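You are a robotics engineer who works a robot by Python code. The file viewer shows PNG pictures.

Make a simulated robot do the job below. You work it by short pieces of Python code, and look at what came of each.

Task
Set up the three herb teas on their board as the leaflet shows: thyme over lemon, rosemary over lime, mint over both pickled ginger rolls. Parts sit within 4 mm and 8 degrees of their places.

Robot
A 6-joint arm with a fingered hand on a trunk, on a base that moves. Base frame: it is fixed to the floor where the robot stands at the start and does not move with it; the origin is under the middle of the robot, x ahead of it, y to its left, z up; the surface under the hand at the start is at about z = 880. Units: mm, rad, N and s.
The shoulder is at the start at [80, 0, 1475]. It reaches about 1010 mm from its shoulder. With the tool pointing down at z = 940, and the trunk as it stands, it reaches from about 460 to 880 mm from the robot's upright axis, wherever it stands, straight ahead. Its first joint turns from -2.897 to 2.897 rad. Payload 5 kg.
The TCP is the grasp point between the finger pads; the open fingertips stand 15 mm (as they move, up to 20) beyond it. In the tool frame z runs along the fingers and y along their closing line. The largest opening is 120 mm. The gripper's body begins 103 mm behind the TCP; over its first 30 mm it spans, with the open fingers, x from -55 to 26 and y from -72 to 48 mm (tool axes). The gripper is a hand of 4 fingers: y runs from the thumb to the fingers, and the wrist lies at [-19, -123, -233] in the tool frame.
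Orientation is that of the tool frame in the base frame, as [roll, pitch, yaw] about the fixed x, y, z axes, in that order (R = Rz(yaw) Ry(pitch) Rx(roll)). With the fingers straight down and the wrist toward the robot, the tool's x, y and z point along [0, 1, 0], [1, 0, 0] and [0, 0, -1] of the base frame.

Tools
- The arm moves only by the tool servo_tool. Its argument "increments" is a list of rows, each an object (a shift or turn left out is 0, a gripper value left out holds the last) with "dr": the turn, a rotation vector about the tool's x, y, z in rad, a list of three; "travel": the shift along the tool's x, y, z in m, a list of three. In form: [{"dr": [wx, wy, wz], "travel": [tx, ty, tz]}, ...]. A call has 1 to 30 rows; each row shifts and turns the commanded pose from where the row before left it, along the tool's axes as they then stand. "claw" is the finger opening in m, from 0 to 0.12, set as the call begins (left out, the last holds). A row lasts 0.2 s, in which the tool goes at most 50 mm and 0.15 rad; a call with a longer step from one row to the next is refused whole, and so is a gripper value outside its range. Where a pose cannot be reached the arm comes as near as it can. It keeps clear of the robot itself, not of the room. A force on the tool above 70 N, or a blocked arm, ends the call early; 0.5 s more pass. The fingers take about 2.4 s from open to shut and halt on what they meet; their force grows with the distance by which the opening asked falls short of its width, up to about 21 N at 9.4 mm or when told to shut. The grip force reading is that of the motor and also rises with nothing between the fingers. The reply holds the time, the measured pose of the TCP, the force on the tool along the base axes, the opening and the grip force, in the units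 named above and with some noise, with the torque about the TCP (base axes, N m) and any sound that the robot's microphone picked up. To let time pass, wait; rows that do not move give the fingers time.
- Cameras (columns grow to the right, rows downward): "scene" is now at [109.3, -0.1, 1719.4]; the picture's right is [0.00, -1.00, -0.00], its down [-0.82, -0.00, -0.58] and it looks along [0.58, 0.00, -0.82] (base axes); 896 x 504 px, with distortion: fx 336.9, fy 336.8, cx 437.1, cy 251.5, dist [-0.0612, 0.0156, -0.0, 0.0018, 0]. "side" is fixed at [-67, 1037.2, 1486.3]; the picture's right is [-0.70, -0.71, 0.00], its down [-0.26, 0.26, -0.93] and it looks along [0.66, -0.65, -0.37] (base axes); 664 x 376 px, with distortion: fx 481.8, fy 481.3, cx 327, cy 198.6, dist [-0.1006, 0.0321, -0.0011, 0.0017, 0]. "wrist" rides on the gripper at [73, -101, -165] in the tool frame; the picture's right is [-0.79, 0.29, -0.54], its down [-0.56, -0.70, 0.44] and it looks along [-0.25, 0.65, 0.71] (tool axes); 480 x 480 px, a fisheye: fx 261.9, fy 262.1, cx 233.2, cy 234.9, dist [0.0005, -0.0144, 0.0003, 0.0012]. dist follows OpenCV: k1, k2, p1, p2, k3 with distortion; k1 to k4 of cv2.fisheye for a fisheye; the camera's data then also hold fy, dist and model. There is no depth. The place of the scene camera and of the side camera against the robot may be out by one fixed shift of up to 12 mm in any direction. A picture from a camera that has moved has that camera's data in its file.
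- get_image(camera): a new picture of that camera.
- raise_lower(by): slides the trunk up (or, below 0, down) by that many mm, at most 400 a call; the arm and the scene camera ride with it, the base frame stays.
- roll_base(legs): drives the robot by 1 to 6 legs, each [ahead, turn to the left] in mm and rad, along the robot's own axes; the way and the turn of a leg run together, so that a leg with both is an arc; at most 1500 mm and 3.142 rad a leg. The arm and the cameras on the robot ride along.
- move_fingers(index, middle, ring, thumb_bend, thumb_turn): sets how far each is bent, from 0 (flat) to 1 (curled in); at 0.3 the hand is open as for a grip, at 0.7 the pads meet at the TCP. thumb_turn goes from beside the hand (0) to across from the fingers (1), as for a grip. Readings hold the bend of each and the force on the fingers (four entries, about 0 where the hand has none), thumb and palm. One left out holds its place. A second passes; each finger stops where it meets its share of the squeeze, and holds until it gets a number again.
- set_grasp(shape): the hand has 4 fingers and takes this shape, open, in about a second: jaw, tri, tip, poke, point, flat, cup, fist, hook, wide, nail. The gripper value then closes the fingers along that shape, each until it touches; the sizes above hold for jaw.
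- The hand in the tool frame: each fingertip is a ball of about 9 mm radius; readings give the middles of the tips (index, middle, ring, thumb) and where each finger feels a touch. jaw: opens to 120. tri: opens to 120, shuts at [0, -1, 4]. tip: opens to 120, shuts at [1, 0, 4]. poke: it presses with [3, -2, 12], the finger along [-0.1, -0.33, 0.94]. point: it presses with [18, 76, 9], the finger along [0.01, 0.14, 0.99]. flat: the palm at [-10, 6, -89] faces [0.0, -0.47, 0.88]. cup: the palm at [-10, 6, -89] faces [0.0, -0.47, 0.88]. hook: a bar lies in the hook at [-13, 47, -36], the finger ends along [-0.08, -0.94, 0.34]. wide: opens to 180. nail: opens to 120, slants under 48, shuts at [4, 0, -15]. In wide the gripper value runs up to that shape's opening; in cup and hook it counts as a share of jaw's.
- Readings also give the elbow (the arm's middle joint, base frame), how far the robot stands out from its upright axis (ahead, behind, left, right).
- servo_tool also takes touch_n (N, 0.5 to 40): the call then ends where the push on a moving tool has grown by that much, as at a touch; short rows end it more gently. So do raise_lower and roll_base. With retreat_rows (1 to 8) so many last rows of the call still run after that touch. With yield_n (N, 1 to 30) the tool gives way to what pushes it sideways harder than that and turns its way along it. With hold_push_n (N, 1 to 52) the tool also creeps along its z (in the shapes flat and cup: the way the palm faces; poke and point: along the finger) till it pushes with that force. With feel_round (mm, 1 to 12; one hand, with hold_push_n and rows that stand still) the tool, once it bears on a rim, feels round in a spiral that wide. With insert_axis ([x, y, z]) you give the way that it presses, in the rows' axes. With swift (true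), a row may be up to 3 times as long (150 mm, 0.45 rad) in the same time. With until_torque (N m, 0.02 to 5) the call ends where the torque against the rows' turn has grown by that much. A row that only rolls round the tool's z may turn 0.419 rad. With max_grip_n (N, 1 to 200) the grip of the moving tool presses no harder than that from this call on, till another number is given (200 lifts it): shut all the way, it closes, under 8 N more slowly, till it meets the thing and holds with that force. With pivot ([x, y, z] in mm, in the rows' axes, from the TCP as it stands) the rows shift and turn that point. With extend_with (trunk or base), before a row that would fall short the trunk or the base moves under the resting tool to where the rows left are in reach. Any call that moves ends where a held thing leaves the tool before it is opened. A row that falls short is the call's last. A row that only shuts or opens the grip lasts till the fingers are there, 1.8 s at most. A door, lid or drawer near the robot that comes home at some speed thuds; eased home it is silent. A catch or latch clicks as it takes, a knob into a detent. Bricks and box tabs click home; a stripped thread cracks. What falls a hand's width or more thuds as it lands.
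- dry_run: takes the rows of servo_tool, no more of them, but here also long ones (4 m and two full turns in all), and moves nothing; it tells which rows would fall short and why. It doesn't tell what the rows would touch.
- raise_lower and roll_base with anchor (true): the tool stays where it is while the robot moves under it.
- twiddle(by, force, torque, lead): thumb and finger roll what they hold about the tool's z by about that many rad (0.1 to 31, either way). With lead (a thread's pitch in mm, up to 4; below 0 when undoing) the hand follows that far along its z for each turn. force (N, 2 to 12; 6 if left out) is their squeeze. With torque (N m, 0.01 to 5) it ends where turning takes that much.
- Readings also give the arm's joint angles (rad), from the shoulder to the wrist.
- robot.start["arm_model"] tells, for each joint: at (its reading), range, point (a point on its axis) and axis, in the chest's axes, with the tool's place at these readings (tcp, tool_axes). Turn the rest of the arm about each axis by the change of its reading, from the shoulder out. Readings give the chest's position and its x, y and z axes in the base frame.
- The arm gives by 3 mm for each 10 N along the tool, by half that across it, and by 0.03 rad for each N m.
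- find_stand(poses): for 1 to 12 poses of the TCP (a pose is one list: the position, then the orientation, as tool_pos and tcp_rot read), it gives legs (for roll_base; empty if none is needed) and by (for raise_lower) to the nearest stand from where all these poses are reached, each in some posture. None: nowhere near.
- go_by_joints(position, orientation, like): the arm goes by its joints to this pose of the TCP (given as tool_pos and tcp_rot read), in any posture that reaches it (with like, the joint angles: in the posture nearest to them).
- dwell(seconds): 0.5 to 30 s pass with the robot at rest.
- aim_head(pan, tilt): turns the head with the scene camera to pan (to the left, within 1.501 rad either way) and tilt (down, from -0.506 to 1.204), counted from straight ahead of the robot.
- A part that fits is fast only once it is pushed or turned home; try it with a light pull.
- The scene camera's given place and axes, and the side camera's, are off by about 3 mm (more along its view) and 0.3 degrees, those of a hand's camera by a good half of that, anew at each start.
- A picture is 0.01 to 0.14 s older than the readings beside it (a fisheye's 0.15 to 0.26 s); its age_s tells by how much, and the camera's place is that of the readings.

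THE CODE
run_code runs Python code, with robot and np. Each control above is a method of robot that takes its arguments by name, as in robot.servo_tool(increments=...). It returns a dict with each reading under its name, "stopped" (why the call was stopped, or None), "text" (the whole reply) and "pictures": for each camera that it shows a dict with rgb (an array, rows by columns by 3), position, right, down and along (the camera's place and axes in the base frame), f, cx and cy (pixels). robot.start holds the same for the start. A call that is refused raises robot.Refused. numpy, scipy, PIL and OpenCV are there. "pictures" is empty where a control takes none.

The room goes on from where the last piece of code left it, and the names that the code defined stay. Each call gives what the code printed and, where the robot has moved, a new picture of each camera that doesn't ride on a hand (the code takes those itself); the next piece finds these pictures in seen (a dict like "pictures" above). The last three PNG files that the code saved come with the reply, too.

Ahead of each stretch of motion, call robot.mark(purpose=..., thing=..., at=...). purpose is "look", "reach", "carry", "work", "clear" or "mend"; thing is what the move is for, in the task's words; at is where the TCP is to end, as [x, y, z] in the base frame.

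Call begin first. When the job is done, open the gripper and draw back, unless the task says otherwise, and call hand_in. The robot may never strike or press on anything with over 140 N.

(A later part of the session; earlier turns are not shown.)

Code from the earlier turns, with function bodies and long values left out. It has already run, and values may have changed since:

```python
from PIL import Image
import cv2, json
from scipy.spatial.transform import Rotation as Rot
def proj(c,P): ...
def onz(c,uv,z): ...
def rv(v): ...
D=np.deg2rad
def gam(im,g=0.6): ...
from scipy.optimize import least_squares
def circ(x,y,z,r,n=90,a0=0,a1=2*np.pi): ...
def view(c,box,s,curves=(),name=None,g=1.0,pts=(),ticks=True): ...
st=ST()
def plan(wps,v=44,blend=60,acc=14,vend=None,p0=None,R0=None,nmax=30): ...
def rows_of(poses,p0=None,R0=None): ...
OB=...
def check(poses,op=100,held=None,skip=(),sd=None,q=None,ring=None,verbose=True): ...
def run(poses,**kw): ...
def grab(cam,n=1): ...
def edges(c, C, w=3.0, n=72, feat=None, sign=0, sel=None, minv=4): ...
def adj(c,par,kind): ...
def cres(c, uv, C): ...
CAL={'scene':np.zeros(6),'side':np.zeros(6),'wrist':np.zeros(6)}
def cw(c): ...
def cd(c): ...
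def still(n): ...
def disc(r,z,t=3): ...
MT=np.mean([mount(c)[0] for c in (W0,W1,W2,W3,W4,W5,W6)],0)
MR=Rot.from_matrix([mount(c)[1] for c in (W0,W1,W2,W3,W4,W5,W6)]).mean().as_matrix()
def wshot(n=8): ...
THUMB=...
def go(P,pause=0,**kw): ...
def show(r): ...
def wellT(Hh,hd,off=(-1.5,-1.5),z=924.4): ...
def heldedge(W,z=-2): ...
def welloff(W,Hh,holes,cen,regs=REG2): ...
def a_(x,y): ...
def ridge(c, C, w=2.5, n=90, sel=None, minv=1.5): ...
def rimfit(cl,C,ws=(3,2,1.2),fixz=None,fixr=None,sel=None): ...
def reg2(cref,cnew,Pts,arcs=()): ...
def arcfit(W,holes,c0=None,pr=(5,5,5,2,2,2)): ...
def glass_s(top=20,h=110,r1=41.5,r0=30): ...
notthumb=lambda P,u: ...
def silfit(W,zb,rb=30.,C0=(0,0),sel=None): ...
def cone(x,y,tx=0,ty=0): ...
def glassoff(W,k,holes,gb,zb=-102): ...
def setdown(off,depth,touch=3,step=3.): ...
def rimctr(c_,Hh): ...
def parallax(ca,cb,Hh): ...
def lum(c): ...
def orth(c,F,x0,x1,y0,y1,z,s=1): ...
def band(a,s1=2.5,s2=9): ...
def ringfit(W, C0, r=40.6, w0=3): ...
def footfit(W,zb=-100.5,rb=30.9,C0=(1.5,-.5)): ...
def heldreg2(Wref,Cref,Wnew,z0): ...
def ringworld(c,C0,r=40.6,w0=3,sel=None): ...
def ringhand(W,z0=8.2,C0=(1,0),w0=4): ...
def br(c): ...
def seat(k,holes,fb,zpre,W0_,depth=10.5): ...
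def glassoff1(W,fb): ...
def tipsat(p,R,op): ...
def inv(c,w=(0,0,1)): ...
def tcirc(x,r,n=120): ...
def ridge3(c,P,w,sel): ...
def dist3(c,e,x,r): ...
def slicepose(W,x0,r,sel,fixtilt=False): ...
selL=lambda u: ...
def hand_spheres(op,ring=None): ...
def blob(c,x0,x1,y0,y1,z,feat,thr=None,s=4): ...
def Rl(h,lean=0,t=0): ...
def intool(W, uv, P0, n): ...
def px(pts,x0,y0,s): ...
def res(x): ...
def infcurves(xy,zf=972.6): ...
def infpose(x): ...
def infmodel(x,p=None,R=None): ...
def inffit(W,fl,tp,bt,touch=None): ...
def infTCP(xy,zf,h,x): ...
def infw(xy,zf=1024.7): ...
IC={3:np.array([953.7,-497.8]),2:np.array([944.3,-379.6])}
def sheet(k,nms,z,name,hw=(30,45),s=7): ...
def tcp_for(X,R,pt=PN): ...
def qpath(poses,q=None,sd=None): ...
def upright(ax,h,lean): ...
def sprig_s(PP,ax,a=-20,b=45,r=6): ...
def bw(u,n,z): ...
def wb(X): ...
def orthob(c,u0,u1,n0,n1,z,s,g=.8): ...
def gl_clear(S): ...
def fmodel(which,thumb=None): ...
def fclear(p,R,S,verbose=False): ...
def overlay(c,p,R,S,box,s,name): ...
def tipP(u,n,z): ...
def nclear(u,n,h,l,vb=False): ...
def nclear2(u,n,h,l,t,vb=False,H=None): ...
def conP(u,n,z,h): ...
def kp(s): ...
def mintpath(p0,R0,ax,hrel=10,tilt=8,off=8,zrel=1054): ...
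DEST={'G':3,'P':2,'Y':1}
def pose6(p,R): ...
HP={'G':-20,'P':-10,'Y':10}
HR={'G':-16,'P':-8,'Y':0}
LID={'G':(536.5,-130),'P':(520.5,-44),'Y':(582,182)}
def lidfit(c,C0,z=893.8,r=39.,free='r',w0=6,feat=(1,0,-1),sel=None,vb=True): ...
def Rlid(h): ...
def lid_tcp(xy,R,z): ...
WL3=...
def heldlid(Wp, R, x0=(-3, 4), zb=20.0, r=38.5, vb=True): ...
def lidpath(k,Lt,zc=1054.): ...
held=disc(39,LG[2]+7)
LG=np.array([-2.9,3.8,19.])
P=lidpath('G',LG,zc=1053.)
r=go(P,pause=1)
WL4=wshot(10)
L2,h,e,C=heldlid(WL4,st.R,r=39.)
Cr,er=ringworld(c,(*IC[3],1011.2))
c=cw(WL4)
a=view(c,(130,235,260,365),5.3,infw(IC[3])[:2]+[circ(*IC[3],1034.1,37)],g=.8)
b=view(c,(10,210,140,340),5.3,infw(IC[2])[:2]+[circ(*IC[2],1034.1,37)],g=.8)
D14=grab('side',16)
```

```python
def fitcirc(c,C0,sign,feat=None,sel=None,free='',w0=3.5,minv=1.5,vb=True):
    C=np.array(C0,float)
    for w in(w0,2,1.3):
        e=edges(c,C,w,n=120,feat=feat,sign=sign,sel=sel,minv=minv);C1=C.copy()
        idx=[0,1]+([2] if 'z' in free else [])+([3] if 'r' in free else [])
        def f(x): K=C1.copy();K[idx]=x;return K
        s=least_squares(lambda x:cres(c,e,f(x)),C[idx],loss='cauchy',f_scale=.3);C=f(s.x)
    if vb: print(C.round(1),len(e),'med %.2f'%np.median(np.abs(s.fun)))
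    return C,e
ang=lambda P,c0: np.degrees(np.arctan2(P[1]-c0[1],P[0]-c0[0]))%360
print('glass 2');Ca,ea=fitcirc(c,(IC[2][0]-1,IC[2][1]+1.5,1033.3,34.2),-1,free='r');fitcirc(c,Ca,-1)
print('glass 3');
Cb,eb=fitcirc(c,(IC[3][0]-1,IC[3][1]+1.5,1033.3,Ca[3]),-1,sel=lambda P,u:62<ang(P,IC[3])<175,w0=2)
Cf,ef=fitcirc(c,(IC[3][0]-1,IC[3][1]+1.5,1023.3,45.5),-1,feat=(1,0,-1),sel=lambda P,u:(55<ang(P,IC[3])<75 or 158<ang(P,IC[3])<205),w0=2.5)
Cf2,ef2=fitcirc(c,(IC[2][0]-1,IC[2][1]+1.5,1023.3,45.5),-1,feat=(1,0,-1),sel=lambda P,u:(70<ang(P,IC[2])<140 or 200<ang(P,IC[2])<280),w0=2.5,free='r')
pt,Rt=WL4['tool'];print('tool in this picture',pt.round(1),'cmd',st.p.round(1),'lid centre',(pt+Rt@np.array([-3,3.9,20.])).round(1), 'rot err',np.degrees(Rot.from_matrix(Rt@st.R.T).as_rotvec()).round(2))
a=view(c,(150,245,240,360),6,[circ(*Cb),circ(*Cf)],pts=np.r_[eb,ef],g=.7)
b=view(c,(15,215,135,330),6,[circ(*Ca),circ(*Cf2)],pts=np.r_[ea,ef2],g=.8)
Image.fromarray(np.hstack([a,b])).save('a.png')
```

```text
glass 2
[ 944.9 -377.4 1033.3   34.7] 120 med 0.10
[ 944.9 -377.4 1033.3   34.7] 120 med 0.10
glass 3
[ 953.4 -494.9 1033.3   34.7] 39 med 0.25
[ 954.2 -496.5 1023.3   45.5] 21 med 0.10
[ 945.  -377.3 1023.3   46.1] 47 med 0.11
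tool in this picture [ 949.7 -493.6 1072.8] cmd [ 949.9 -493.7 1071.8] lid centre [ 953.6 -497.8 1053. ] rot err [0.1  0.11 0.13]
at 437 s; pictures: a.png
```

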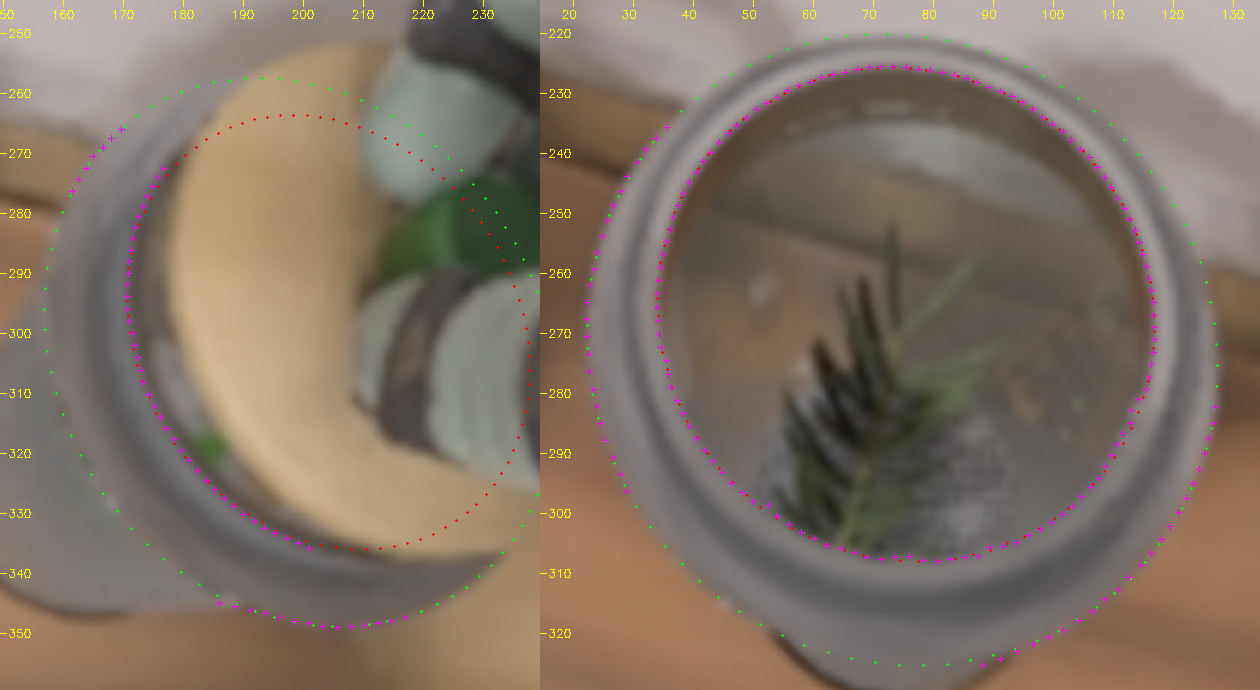

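```python
r=setdown([-.4,-2.],17,touch=2.5,step=2.5);print(st.p,r['fingertips'],r.get('touch'),r['torque'])
WL5=wshot(10);c=cw(WL5)
L2,h,e,C=heldlid(WL5,st.R,r=39.)
view(c,(130,235,260,365),7,g=.8,name='b.png')
D14=grab('side',16);view(cd(D14),(408,112,448,150),20,g=.8,name='c.png');
```

```text
t 439.3 pos [949.7, -491.4, 1056.7] err [-0.6  0.3  1.9] F [0.0, 0.5, 0.3] open 13.1 grip 5.9 ff [2.8, 3.3, 0.1, 0.1, 5.2, 0.0] cz 1426.0 STOP stopped in row 8: the force on the tool changed by as much as was asked; the commanded pose now lies on the row's line, as far along as the tool got {'touch': [[5.6, 12.2, 4.9], [-8.5, 14.2, 4.7], None, [-0.9, -5.9, 4.7]], 'stopped in row 8': "the force on the tool changed by as much as was asked; the commanded pose now lies on the row's line, as far along as the tool got"}
sync [ 0.4 -0.4 -0.2] [-0.1 -0.  -0.8]
[ 950.07 -491.78 1056.49] [[11.5, 14.9, 5.0], [-10.3, 21.1, 4.7], [-32.5, -5.2, -77.9], [-0.2, -13.8, 3.8]] [[5.6, 12.2, 4.9], [-8.5, 14.2, 4.7], None, [-0.9, -5.9, 4.7]] [-0.02, -0.04, 0.04]
lid [  3.4  -4.  -20.2  39. ] 59 med 0.21
tool [-2.9  3.3 20.4] tilted fit [-3.3  4.2 20.6] [-2.  -2.9] med 0.07
at 439 s; pictures: scene, side, b.png, c.png
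```

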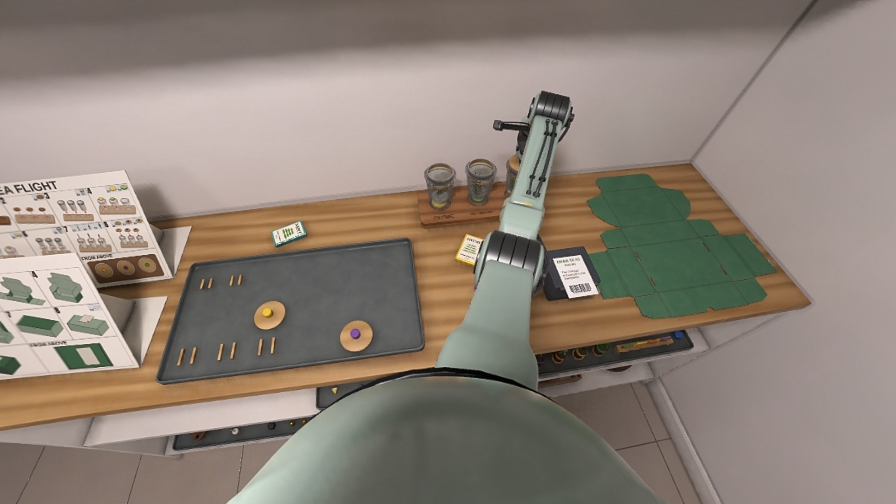

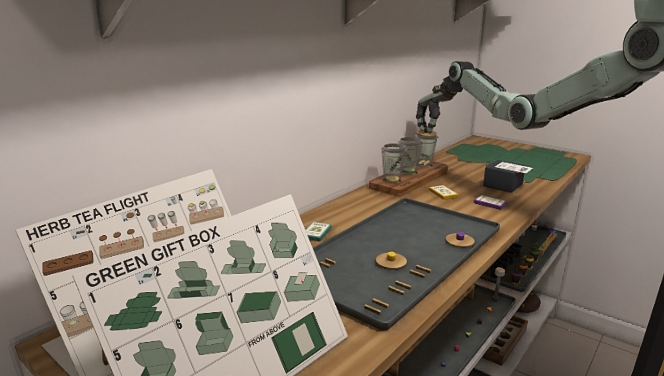

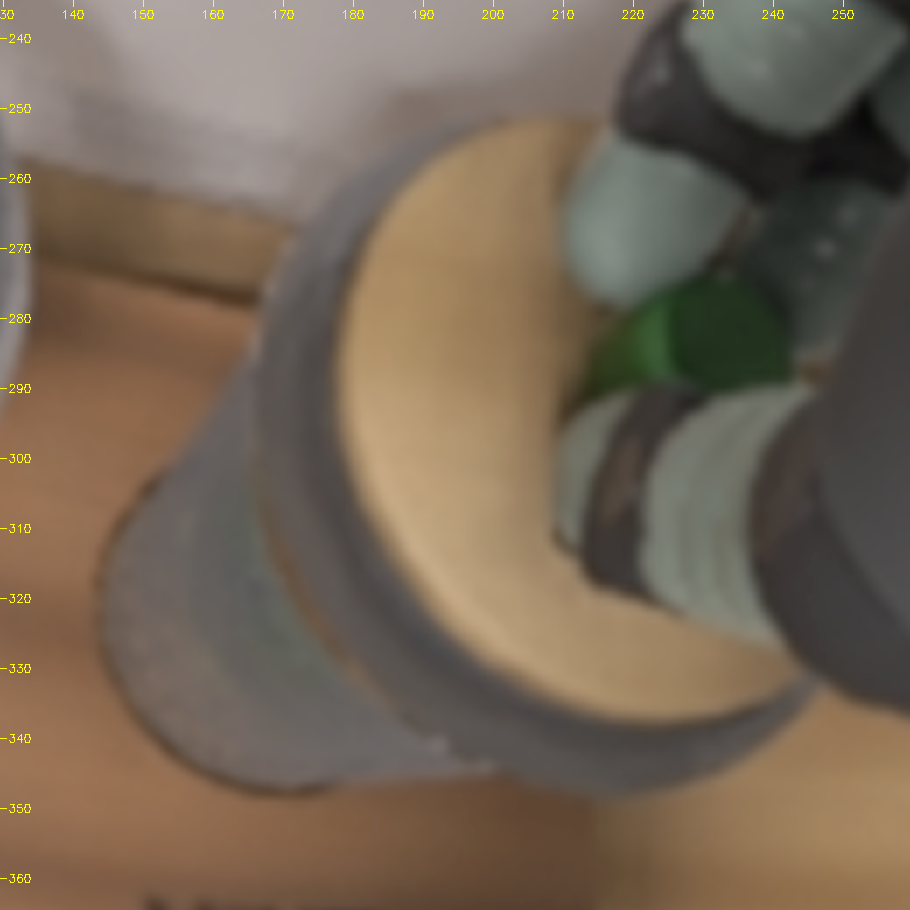

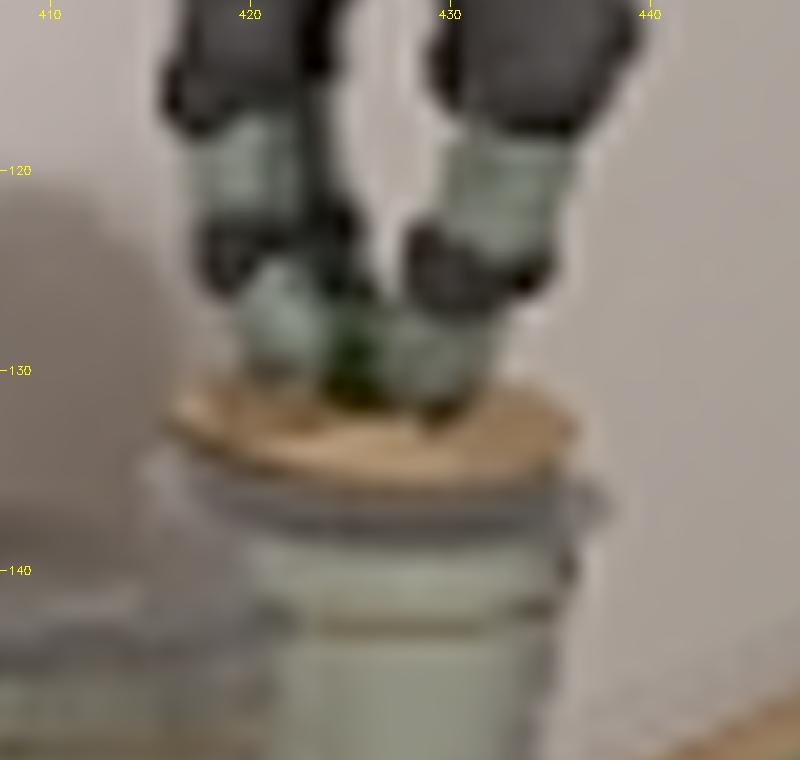

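```python
robot.mark(purpose='clear',thing='green lid',at=[float(v) for v in st.p+[0,0,25]])
r=run(still(2),claw=0.034);print(r['fingertips'])
WL6=wshot(10);c=cw(WL6)
def lidcheck(c,g,R):
    c0=np.r_[IC[g],1036.]
    def sel(P,u):
        a=np.degrees(np.arctan2(*((P-c0)@R)[[1,0]]));return -100<a<60
    C,e=lidfit(c,IC[g]+np.array([0,1.5]),z=1036,r=39.,free='',w0=4,sel=sel)
    Cf,ef=fitcirc(c,(IC[g][0],IC[g][1]+1.5,1023.3,45.8),-1,feat=(1,0,-1),sel=lambda P,u:(-125<np.degrees(np.arctan2(*((P-c0)@R)[[1,0]]))<-75 or 5<np.degrees(np.arctan2(*((P-c0)@R)[[1,0]]))<40),w0=2.5)
    print('lid - flange',(C[:2]-Cf[:2]).round(1))
    return view(c,(130,235,260,365),7,[circ(*C),circ(*Cf)],pts=np.r_[e,ef],g=.8)
Image.fromarray(lidcheck(c,3,st.R)).save('b.png')
D14=grab('side',16);view(cd(D14),(408,112,448,150),20,g=.8,name='c.png');
```

```text
t 441.0 pos [949.9, -491.5, 1055.8] err [-0.2  0.3 -0.7] F [0.2, -0.6, 0.3] open 35.6 grip 0.0 ff [0.0, 0.0, 0.1, 0.0, 0.4, 0.0] cz 1426.0  {'mean force': [0.01, -0.1, 0.34], 'touch': [None, None, None, [-1.8, -30.7, 14.2]]}
[[11.1, 26.2, 4.7], [-11.3, 27.3, 5.1], [-33.6, -8.1, -65.0], [-0.4, -28.1, 2.2]]
lid [ 953.3 -496.3 1036.    39. ] 47 med 0.21
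[ 953.6 -497.6 1023.3   45.8] 26 med 0.20
lid - flange [-0.3  1.3]
at 441 s; pictures: scene, side, b.png, c.png
```

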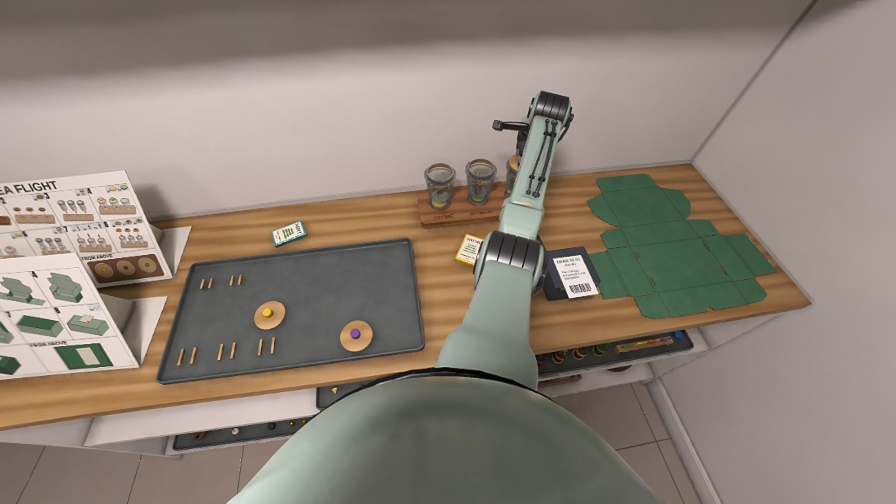

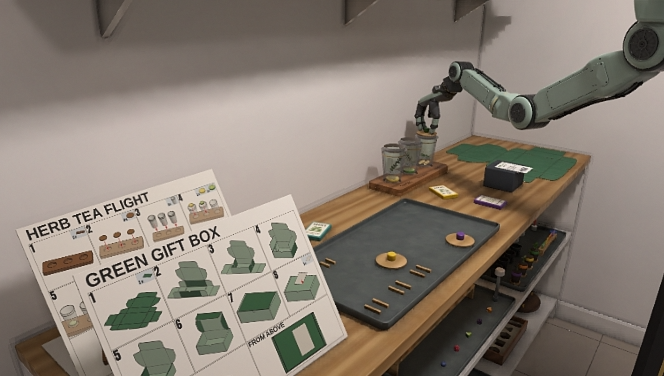

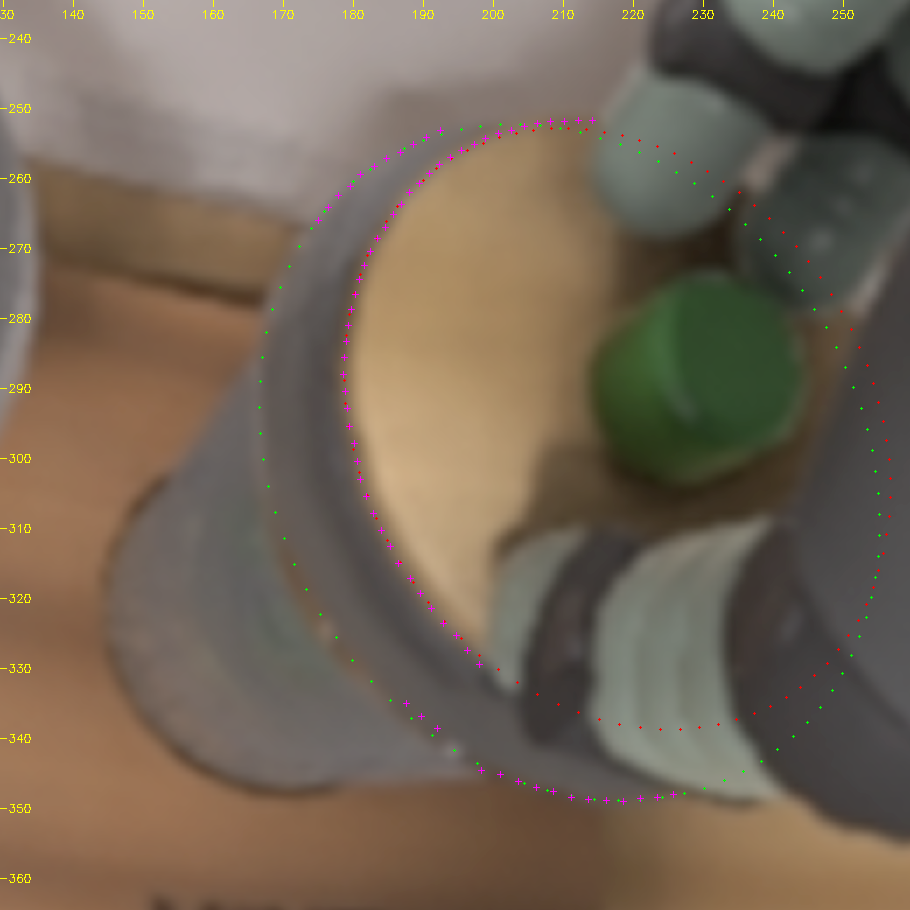

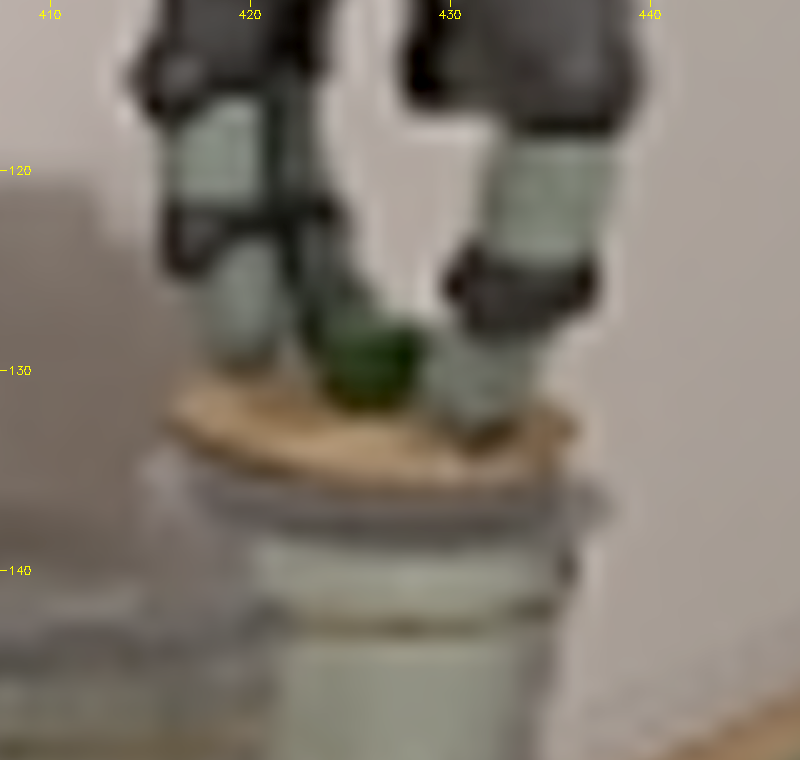

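```python
for z in(1050,1053,1056): print(z,onz(c,np.array([[234.3,284.8]]),z).round(1))
OB['lidG']=(*IC[3],40,1041);OB['knobG']=(*IC[3],12,1056)
def Rlid(h,t=-1.5): return Rl(h,0,D(t))
def tolid(k):
    Rk=Rlid(HP[k]);ph=lid_tcp(LID[k],Rk,936.);d=ph[:2]-st.p[:2];d/=np.linalg.norm(d)
    Rm=lambda f: Rot.from_rotvec(Rot.from_matrix(Rk@st.R.T).as_rotvec()*f).as_matrix()@st.R
    up=[(st.p+[0,0,6],st.R)]
    return up+plan([(st.p+[0,0,32],st.R,14),(np.r_[st.p[:2]+d*150,st.p[2]+30],Rm(.2),70),(np.r_[ph[:2]-d*45,ph[2]+36],Rk,40),(ph,Rk,0)],v=44,acc=12,vend=9,p0=up[0][0],R0=st.R)
P=tolid('P')
check(P[2:],op=36,ring=False);print([ (p-st.p).round(0).tolist() for p,R in P[:5]])
dr=robot.dry_run(increments=rows_of(P+[(P[-1][0]-[0,0,24],P[-1][1])]))['text'];print(dr)
if dr.startswith('every'):
    robot.mark(purpose='reach',thing='purple lid',at=[*LID['P'],914.])
    r=go(P,pause=1)
    WL7=wshot(10);c=cw(WL7)
    CP,eP=lidfit(c,LID['P'],z=892.5,r=39,free='',sel=lambda P_,u: cv2.pointPolygonTest(np.array(THUMB,np.float32),(float(u[0]),float(u[1])),True)<-3)
    view(c,(140,235,280,360),7,[circ(*CP),circ(*CP[:2],910.5,11)],pts=eP,name='b.png',g=.7)
    S14=grab('scene',12);view(S14,(415,145,545,230),9,name='a.png',g=.8)
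```

```text
1050 [ 958.1 -500.6 1050. ]
1053 [ 956.3 -498.6 1053. ]
1056 [ 954.6 -496.7 1056. ]
18 rows; ik err 0.0 q4 1.10..2.36 q6 -1.72..-1.31 q2min -0.17 dqmax 0.18 | near: {'hand-lidP': (27, 17), 'hand-knobP': (15, 17), 'hand-lidG': (32, 0), 'hand-knobG': (19, 0)}
[[0.0, 0.0, 6.0], [0.0, 0.0, 18.0], [-10.0, 11.0, 32.0], [-35.0, 36.0, 31.0], [-66.0, 68.0, 31.0]]
every row is in reach
fingertips at the last pose, as now bent (base frame): [[543.0, -37.0, 908.0], [540.0, -59.0, 908.0], [500.0, -74.0, 977.0], [488.0, -38.0, 908.0]]
t 445.5 pos [514.1, -43.0, 936.2] err [-1.2  0.7  0.2] F [-0.9, -0.3, -0.8] open 34.2 grip 0.0 ff [0.0, 0.0, 0.0, 0.0, 0.0, 0.0] cz 1426.0  
lid [519.3 -43.5 892.5  39. ] 79 med 0.39
at 446 s; pictures: scene, side, b.png, a.png
```

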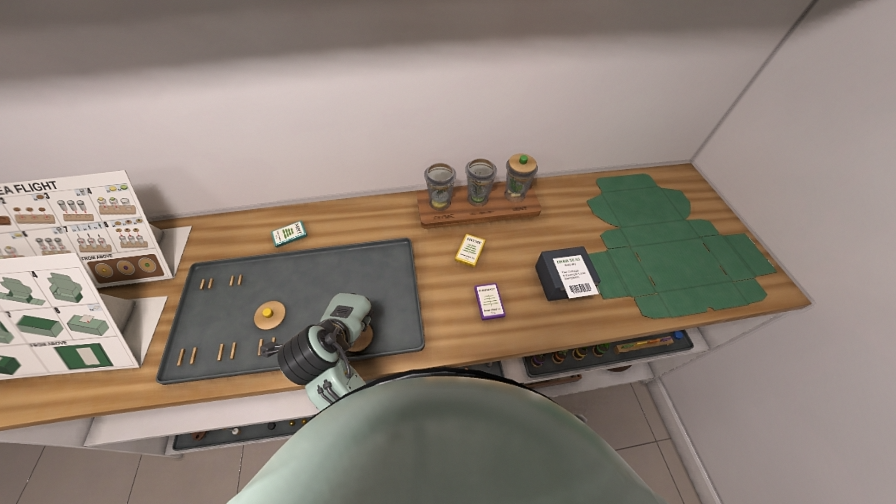

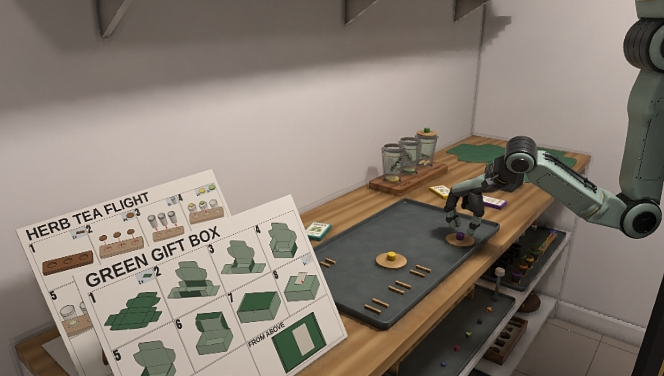

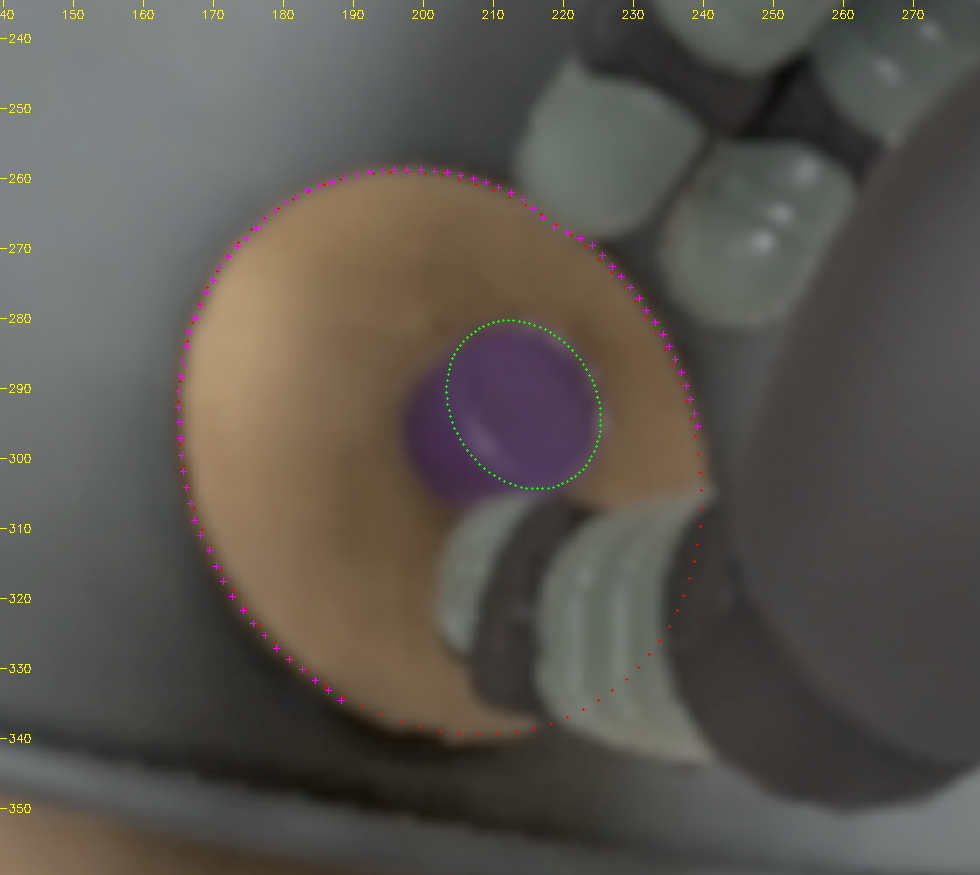

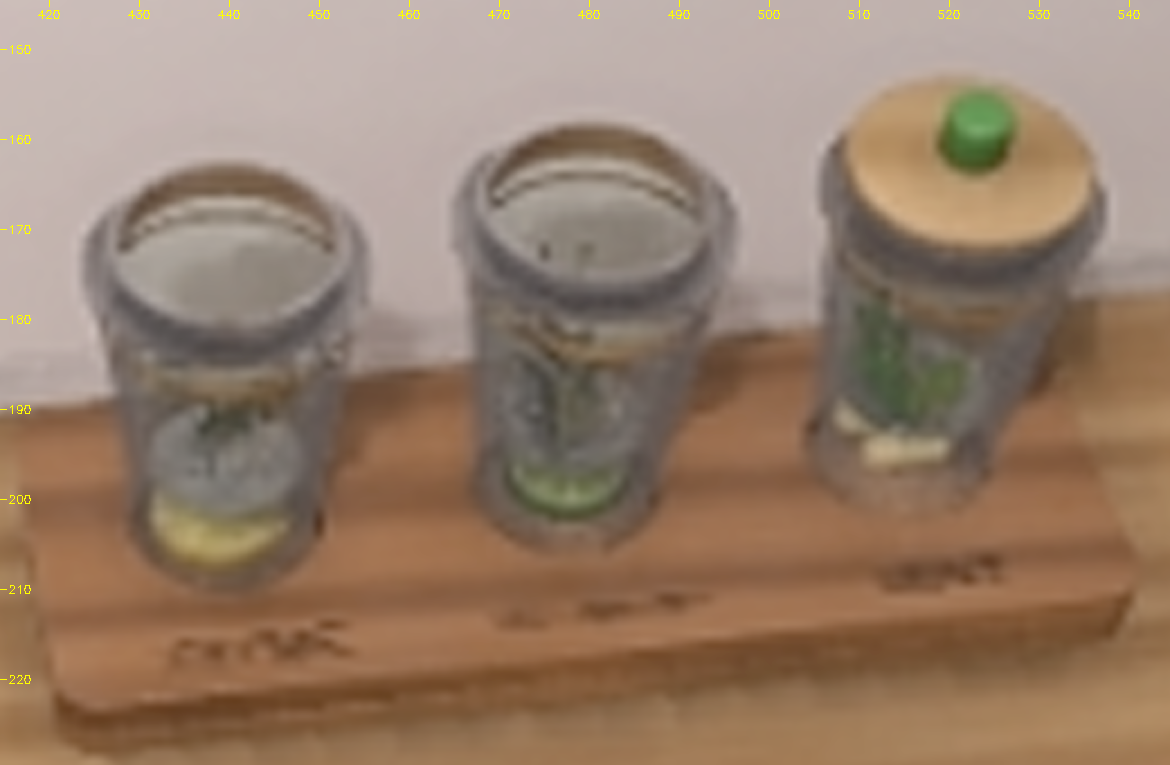

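```python
def picklid(k,Wp):
    c=cw(Wp);selT=lambda P_,u: cv2.pointPolygonTest(np.array(THUMB,np.float32),(float(u[0]),float(u[1])),True)<-3
    C,e=lidfit(c,LID[k],z=893.5,r=39,free='r',sel=selT)
    pt,Rt=Wp['tool'];xy=C[:2]+(st.p-pt)[:2]*.6;print('tool-cmd',(pt-st.p).round(1),'lid',xy.round(1))
    LID[k]=tuple(xy);Rk=st.R.copy();pk=lid_tcp(xy,Rk,913.8)
    P=plan([(pk+[0,0,13],Rk,6),(pk,Rk,0)],v=10,acc=7,vend=3)
    r=go(P);print(r['fingertips'],r.get('touch'))
    if max(r['finger forces'])>3: return r
    r=run(still(1),claw=0.0,max_grip_n=6);print(r['fingertips'],r.get('touch'))
    if r['gripper_force']<3:
        r=run(still(1),claw=0.0,max_grip_n=6);print(r['fingertips'],r.get('touch'))
    if r['gripper_force']>3 and min(r['finger forces'][0],r['finger forces'][1],r['finger forces'][4])>.5:
        robot.mark(purpose='carry',thing={'P':'purple lid','Y':'yellow lid'}[k],at=[*[float(v) for v in IC[DEST[k]]],1056.])
        r=run([(pk+[0,0,d],Rk) for d in(5,13,20)]);print(r['fingertips'],r.get('touch'))
    return r
r=picklid('P',WL7)
WL8=wshot(8)
LP,h,e,C=heldlid(WL8,st.R,x0=(-1,1),r=39.)
view(h,(150,220,290,350),7,[circ(*C)],pts=e,name='b.png',g=.7);
```

```text
lid [518.7 -43.7 893.5  39.4] 78 med 0.11
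tool-cmd [-0.8  1.  -0.3] lid [519.2 -44.3]
t 446.7 pos [518.3, -44.7, 914.7] err [ 0.2 -0.6  0.9] F [0.0, -0.4, 0.2] open 34.2 grip 0.1 ff [0.1, 0.0, 0.0, 0.0, 0.0, 0.0] cz 1426.0  
[[11.1, 26.2, 4.7], [-10.5, 26.0, 4.4], [-33.6, -8.1, -65.0], [0.9, -26.4, 3.1]] None
t 448.4 pos [517.7, -43.4, 913.8] err [-0.4  0.7  0. ] F [-0.1, 0.9, 1.1] open 13.9 grip 6.6 ff [3.1, 3.3, 0.1, 0.0, 5.5, 0.0] cz 1426.0  {'mean force': [0.23, 0.02, 0.34], 'touch': [[6.1, 8.3, 4.4], [-8.3, 9.3, 5.0], None, [-1.2, -9.8, 2.4]]}
[[10.7, 14.4, 5.4], [-11.3, 16.0, 4.5], [-32.4, -8.0, -70.5], [-0.1, -18.5, 3.4]] [[6.1, 8.3, 4.4], [-8.3, 9.3, 5.0], None, [-1.2, -9.8, 2.4]]
t 449.4 pos [518.0, -45.1, 933.9] err [-0.1 -1.   0.1] F [0.1, -0.7, -0.7] open 13.3 grip 5.7 ff [2.9, 3.2, 0.0, 0.0, 5.5, 0.0] cz 1426.0  {'touch': [[6.2, 8.4, 4.6], [-6.4, 9.1, 4.8], None, [-0.9, -9.5, 3.9]]}
[[10.7, 14.4, 5.4], [-11.3, 16.0, 4.5], [-32.7, -6.5, -77.5], [-0.1, -18.5, 3.4]] [[6.2, 8.4, 4.6], [-6.4, 9.1, 4.8], None, [-0.9, -9.5, 3.9]]
lid [ -0.9   0.4 -19.4  39. ] 61 med 0.11
tool [ 0.3 -1.4 19.4] tilted fit [ 0.  -1.2 19.1] [-1.8 -1.1] med 0.09
at 449 s; pictures: scene, side, b.png
```

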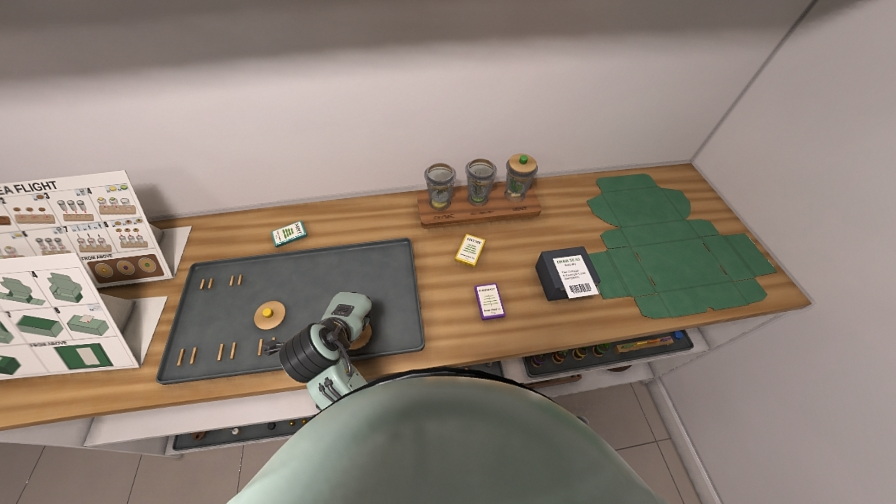

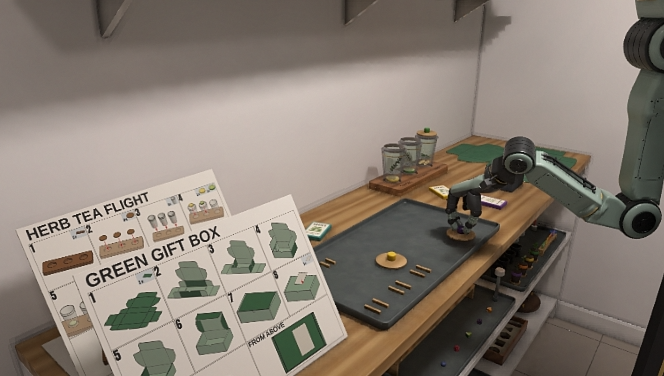

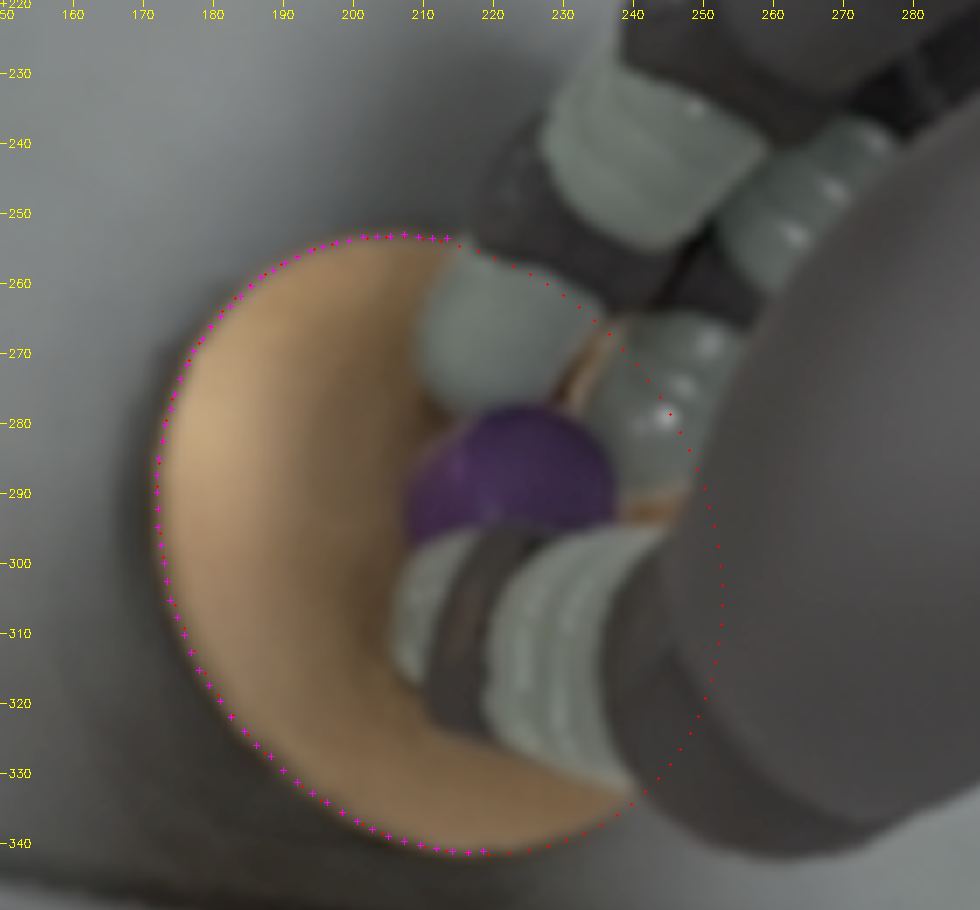

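```python
for k in('lidP','knobP'): OB.pop(k,None)
IC[2]=np.array([944.5,-378.7]);LP=np.array([0,-.9,20.])
P=lidpath('P',LP,zc=1052.)
check(P,op=14,held=disc(39,27),ring=False)
dr=robot.dry_run(increments=rows_of(P+[(P[-1][0]-[0,0,18],P[-1][1])]))['text'];print(dr[:40])
def hover(g,Wp,Lt):
    c=cw(Wp);R=st.R;c0=np.r_[IC[g],1030.];ta=lambda P: np.degrees(np.arctan2(*((P-c0)@R)[[1,0]]))
    L2,h,e,C=heldlid(Wp,R,x0=Lt[:2],r=39.)
    Cb,eb=fitcirc(c,(*IC[g],1033.3,34.7),-1,sel=lambda P,u:-100<ta(P)<10,w0=2.5)
    Cf,ef=fitcirc(c,(*IC[g],1023.3,45.9),-1,feat=(1,0,-1),sel=lambda P,u:(-130<ta(P)<-80 or 0<ta(P)<40),w0=2.5)
    pt,Rt=Wp['tool'];lc=pt+Rt@Lt;print('tool-cmd',(pt-st.p).round(1),'lid centre',lc.round(1),'collar-lid',(Cb[:2]-lc[:2]).round(1),'flange-lid',(Cf[:2]-lc[:2]).round(1))
    view(c,(130,235,260,365),7,[circ(*Cb),circ(*Cf)],pts=np.r_[eb,ef],g=.7,name='b.png')
if dr.startswith('every'):
    r=go(P,pause=1);print(r['fingertips'],r.get('touch'))
    WL9=wshot(12);hover(2,WL9,LP)
    D15=grab('side',16);view(cd(D15),(388,112,448,165),15,g=.8,name='c.png')
```

```text
18 rows; ik err 0.0 q4 1.17..2.34 q6 -1.75..-1.35 q2min -0.16 dqmax 0.14 | near: {'hand-G2': (32, 17), 'hand-C2': (24, 17), 'hand-wall': (28, 17), 'held-G2': (16, 17), 'held-G1': (32, 13), 'held-C1': (26, 13), 'held-C2': (7, 17), 'held-top': (30, 0)}
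every row is in reach
fingertips at the 
t 453.4 pos [945.5, -379.4, 1073.9] err [ 0.6 -0.6  1.9] F [-1.0, 0.0, 0.5] open 13.9 grip 6.3 ff [2.3, 3.4, 0.0, 0.0, 5.4, 0.0] cz 1426.0  {'touch': [[7.0, 8.7, 5.2], [-8.1, 8.5, 3.4], None, [-1.6, -9.1, 3.4]]}
[[10.8, 12.8, 5.3], [-11.9, 15.8, 4.0], [-33.1, -5.0, -77.2], [-1.0, -18.1, 3.2]] [[7.0, 8.7, 5.2], [-8.1, 8.5, 3.4], None, [-1.6, -9.1, 3.4]]
lid [ -1.   -0.5 -20.8  39. ] 58 med 0.25
tool [-0.7 -1.4 20.7] tilted fit [-1.2 -0.3 21.9] [-1.7 -2.8] med 0.11
[ 943.7 -377.3 1033.3   34.7] 37 med 0.22
[ 945.6 -379.1 1023.3   45.9] 26 med 0.11
tool-cmd [ 0.7 -1.   1.7] lid centre [ 945.1 -379.7 1053.7] collar-lid [-1.4  2.3] flange-lid [0.5 0.6]
at 453 s; pictures: scene, side, b.png, c.png
```

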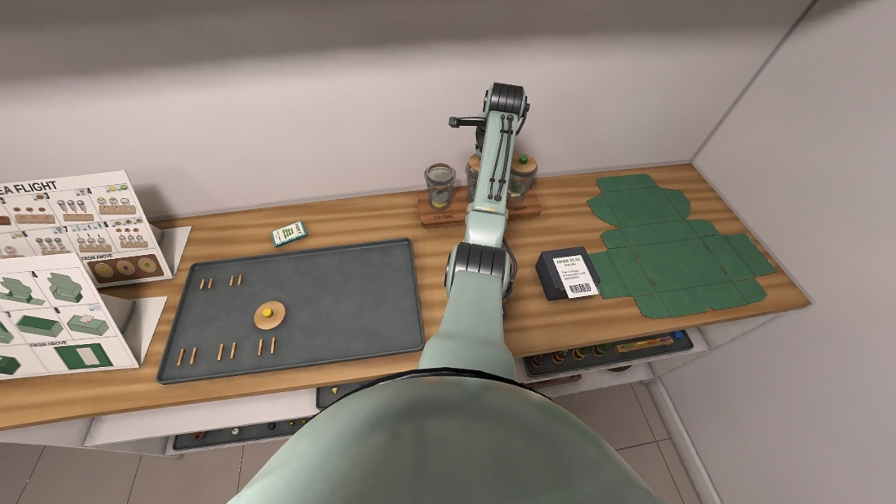

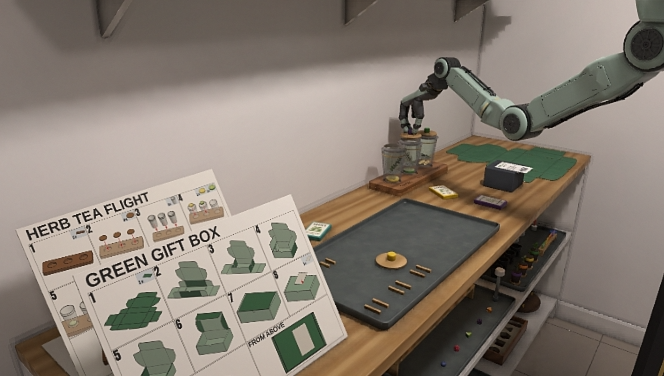

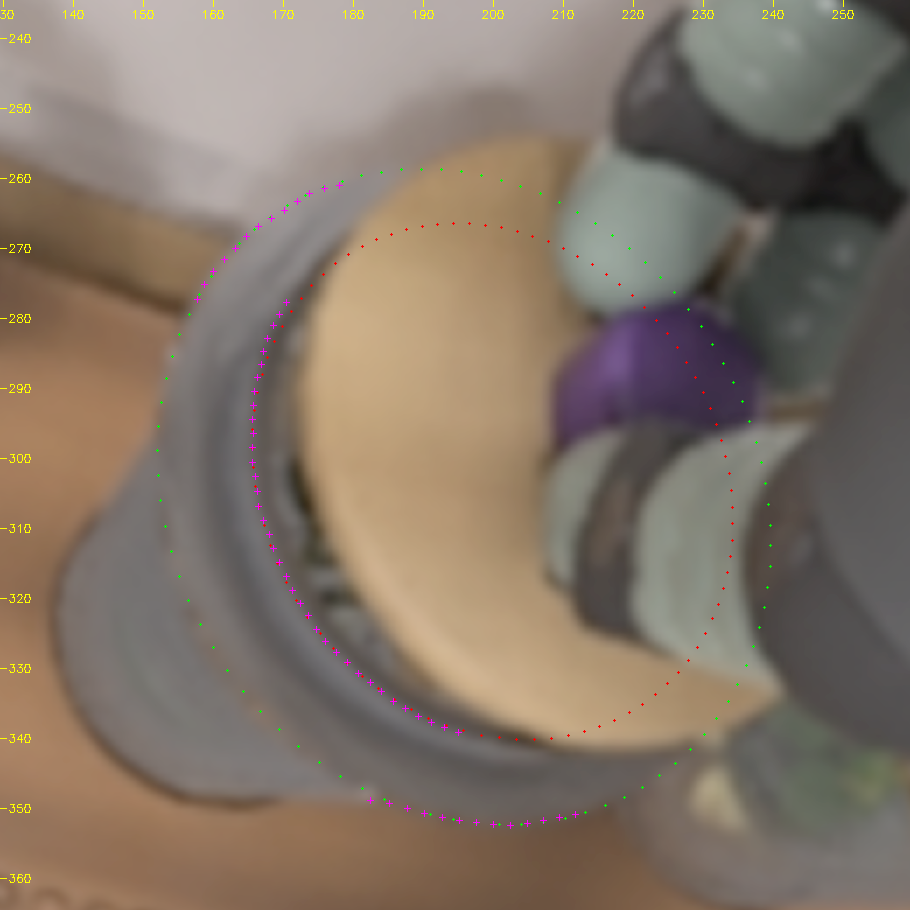

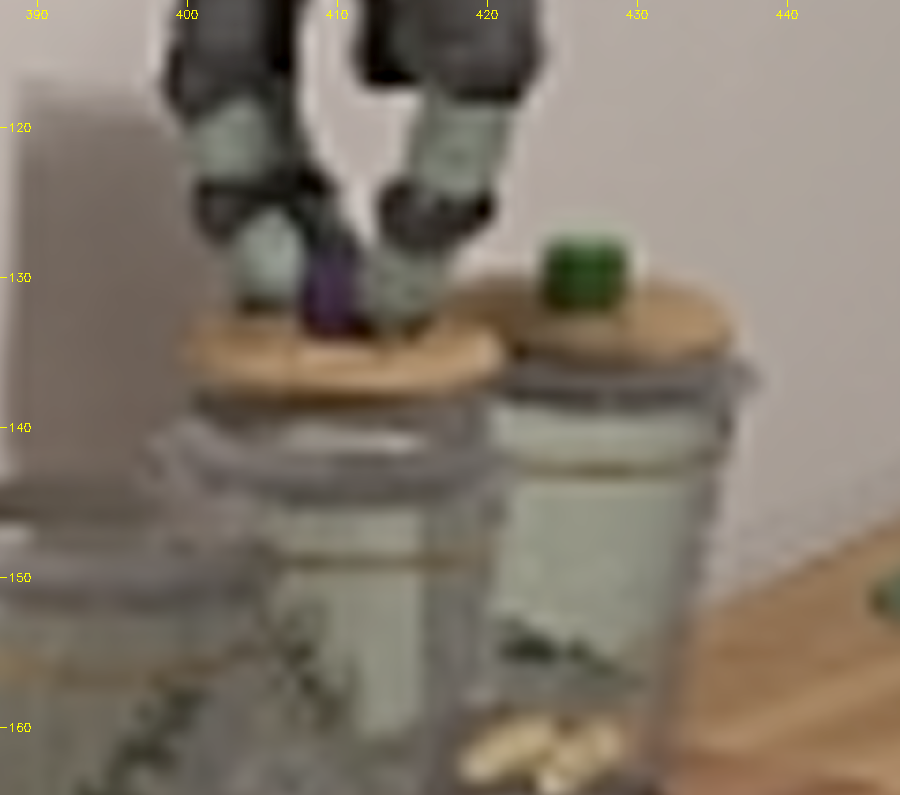

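```python
r=setdown([-.3,-1.0],18,touch=2.5,step=2.5);print(st.p,r.get('touch'),r['torque'])
if r['stopped'] and st.p[2]<1058.5:
    robot.mark(purpose='clear',thing='purple lid',at=[float(v) for v in st.p+[0,0,25]])
    r=run(still(2),claw=0.034);print(r['fingertips'])
WL10=wshot(10);c=cw(WL10)
Image.fromarray(lidcheck(c,2,st.R)).save('b.png')
D15=grab('side',16);view(cd(D15),(388,112,448,165),15,g=.8,name='c.png');
```

```text
t 455.6 pos [944.9, -379.4, 1058.5] err [-0.3 -1.6  4.5] F [-1.0, 0.3, 0.0] open 12.2 grip 6.0 ff [2.4, 3.3, 0.1, 0.1, 5.4, 0.0] cz 1426.0 STOP stopped in row 8: the force on the tool changed by as much as was asked; the commanded pose now lies on the row's line, as far along as the tool got {'touch': [[7.6, 8.0, 5.3], [-8.4, 8.6, 4.1], None, [-1.7, -10.0, 4.8]], 'stopped in row 8': "the force on the tool changed by as much as was asked; the commanded pose now lies on the row's line, as far along as the tool got"}
sync [-0.3  1.8 -0.5] [-0.6  0.5 -1.2]
[ 944.6  -377.64 1057.96] [[7.6, 8.0, 5.3], [-8.4, 8.6, 4.1], None, [-1.7, -10.0, 4.8]] [0.02, 0.03, -0.01]
t 457.4 pos [945.0, -379.4, 1058.6] err [ 0.4 -1.8  0.6] F [0.2, -0.1, 0.2] open 31.9 grip 0.0 ff [0.1, 0.0, 0.0, 0.0, 0.0, 0.1] cz 1426.0  {'mean force': [-0.1, 0.04, -0.07]}
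[[10.8, 26.0, 4.9], [-12.2, 26.6, 5.8], [-32.9, -9.4, -66.0], [0.5, -26.6, 4.2]]
lid [ 944.5 -379.7 1036.    39. ] 53 med 0.19
[ 943.9 -379.6 1023.3   45.8] 26 med 0.11
lid - flange [ 0.5 -0.1]
at 457 s; pictures: scene, side, b.png, c.png
```

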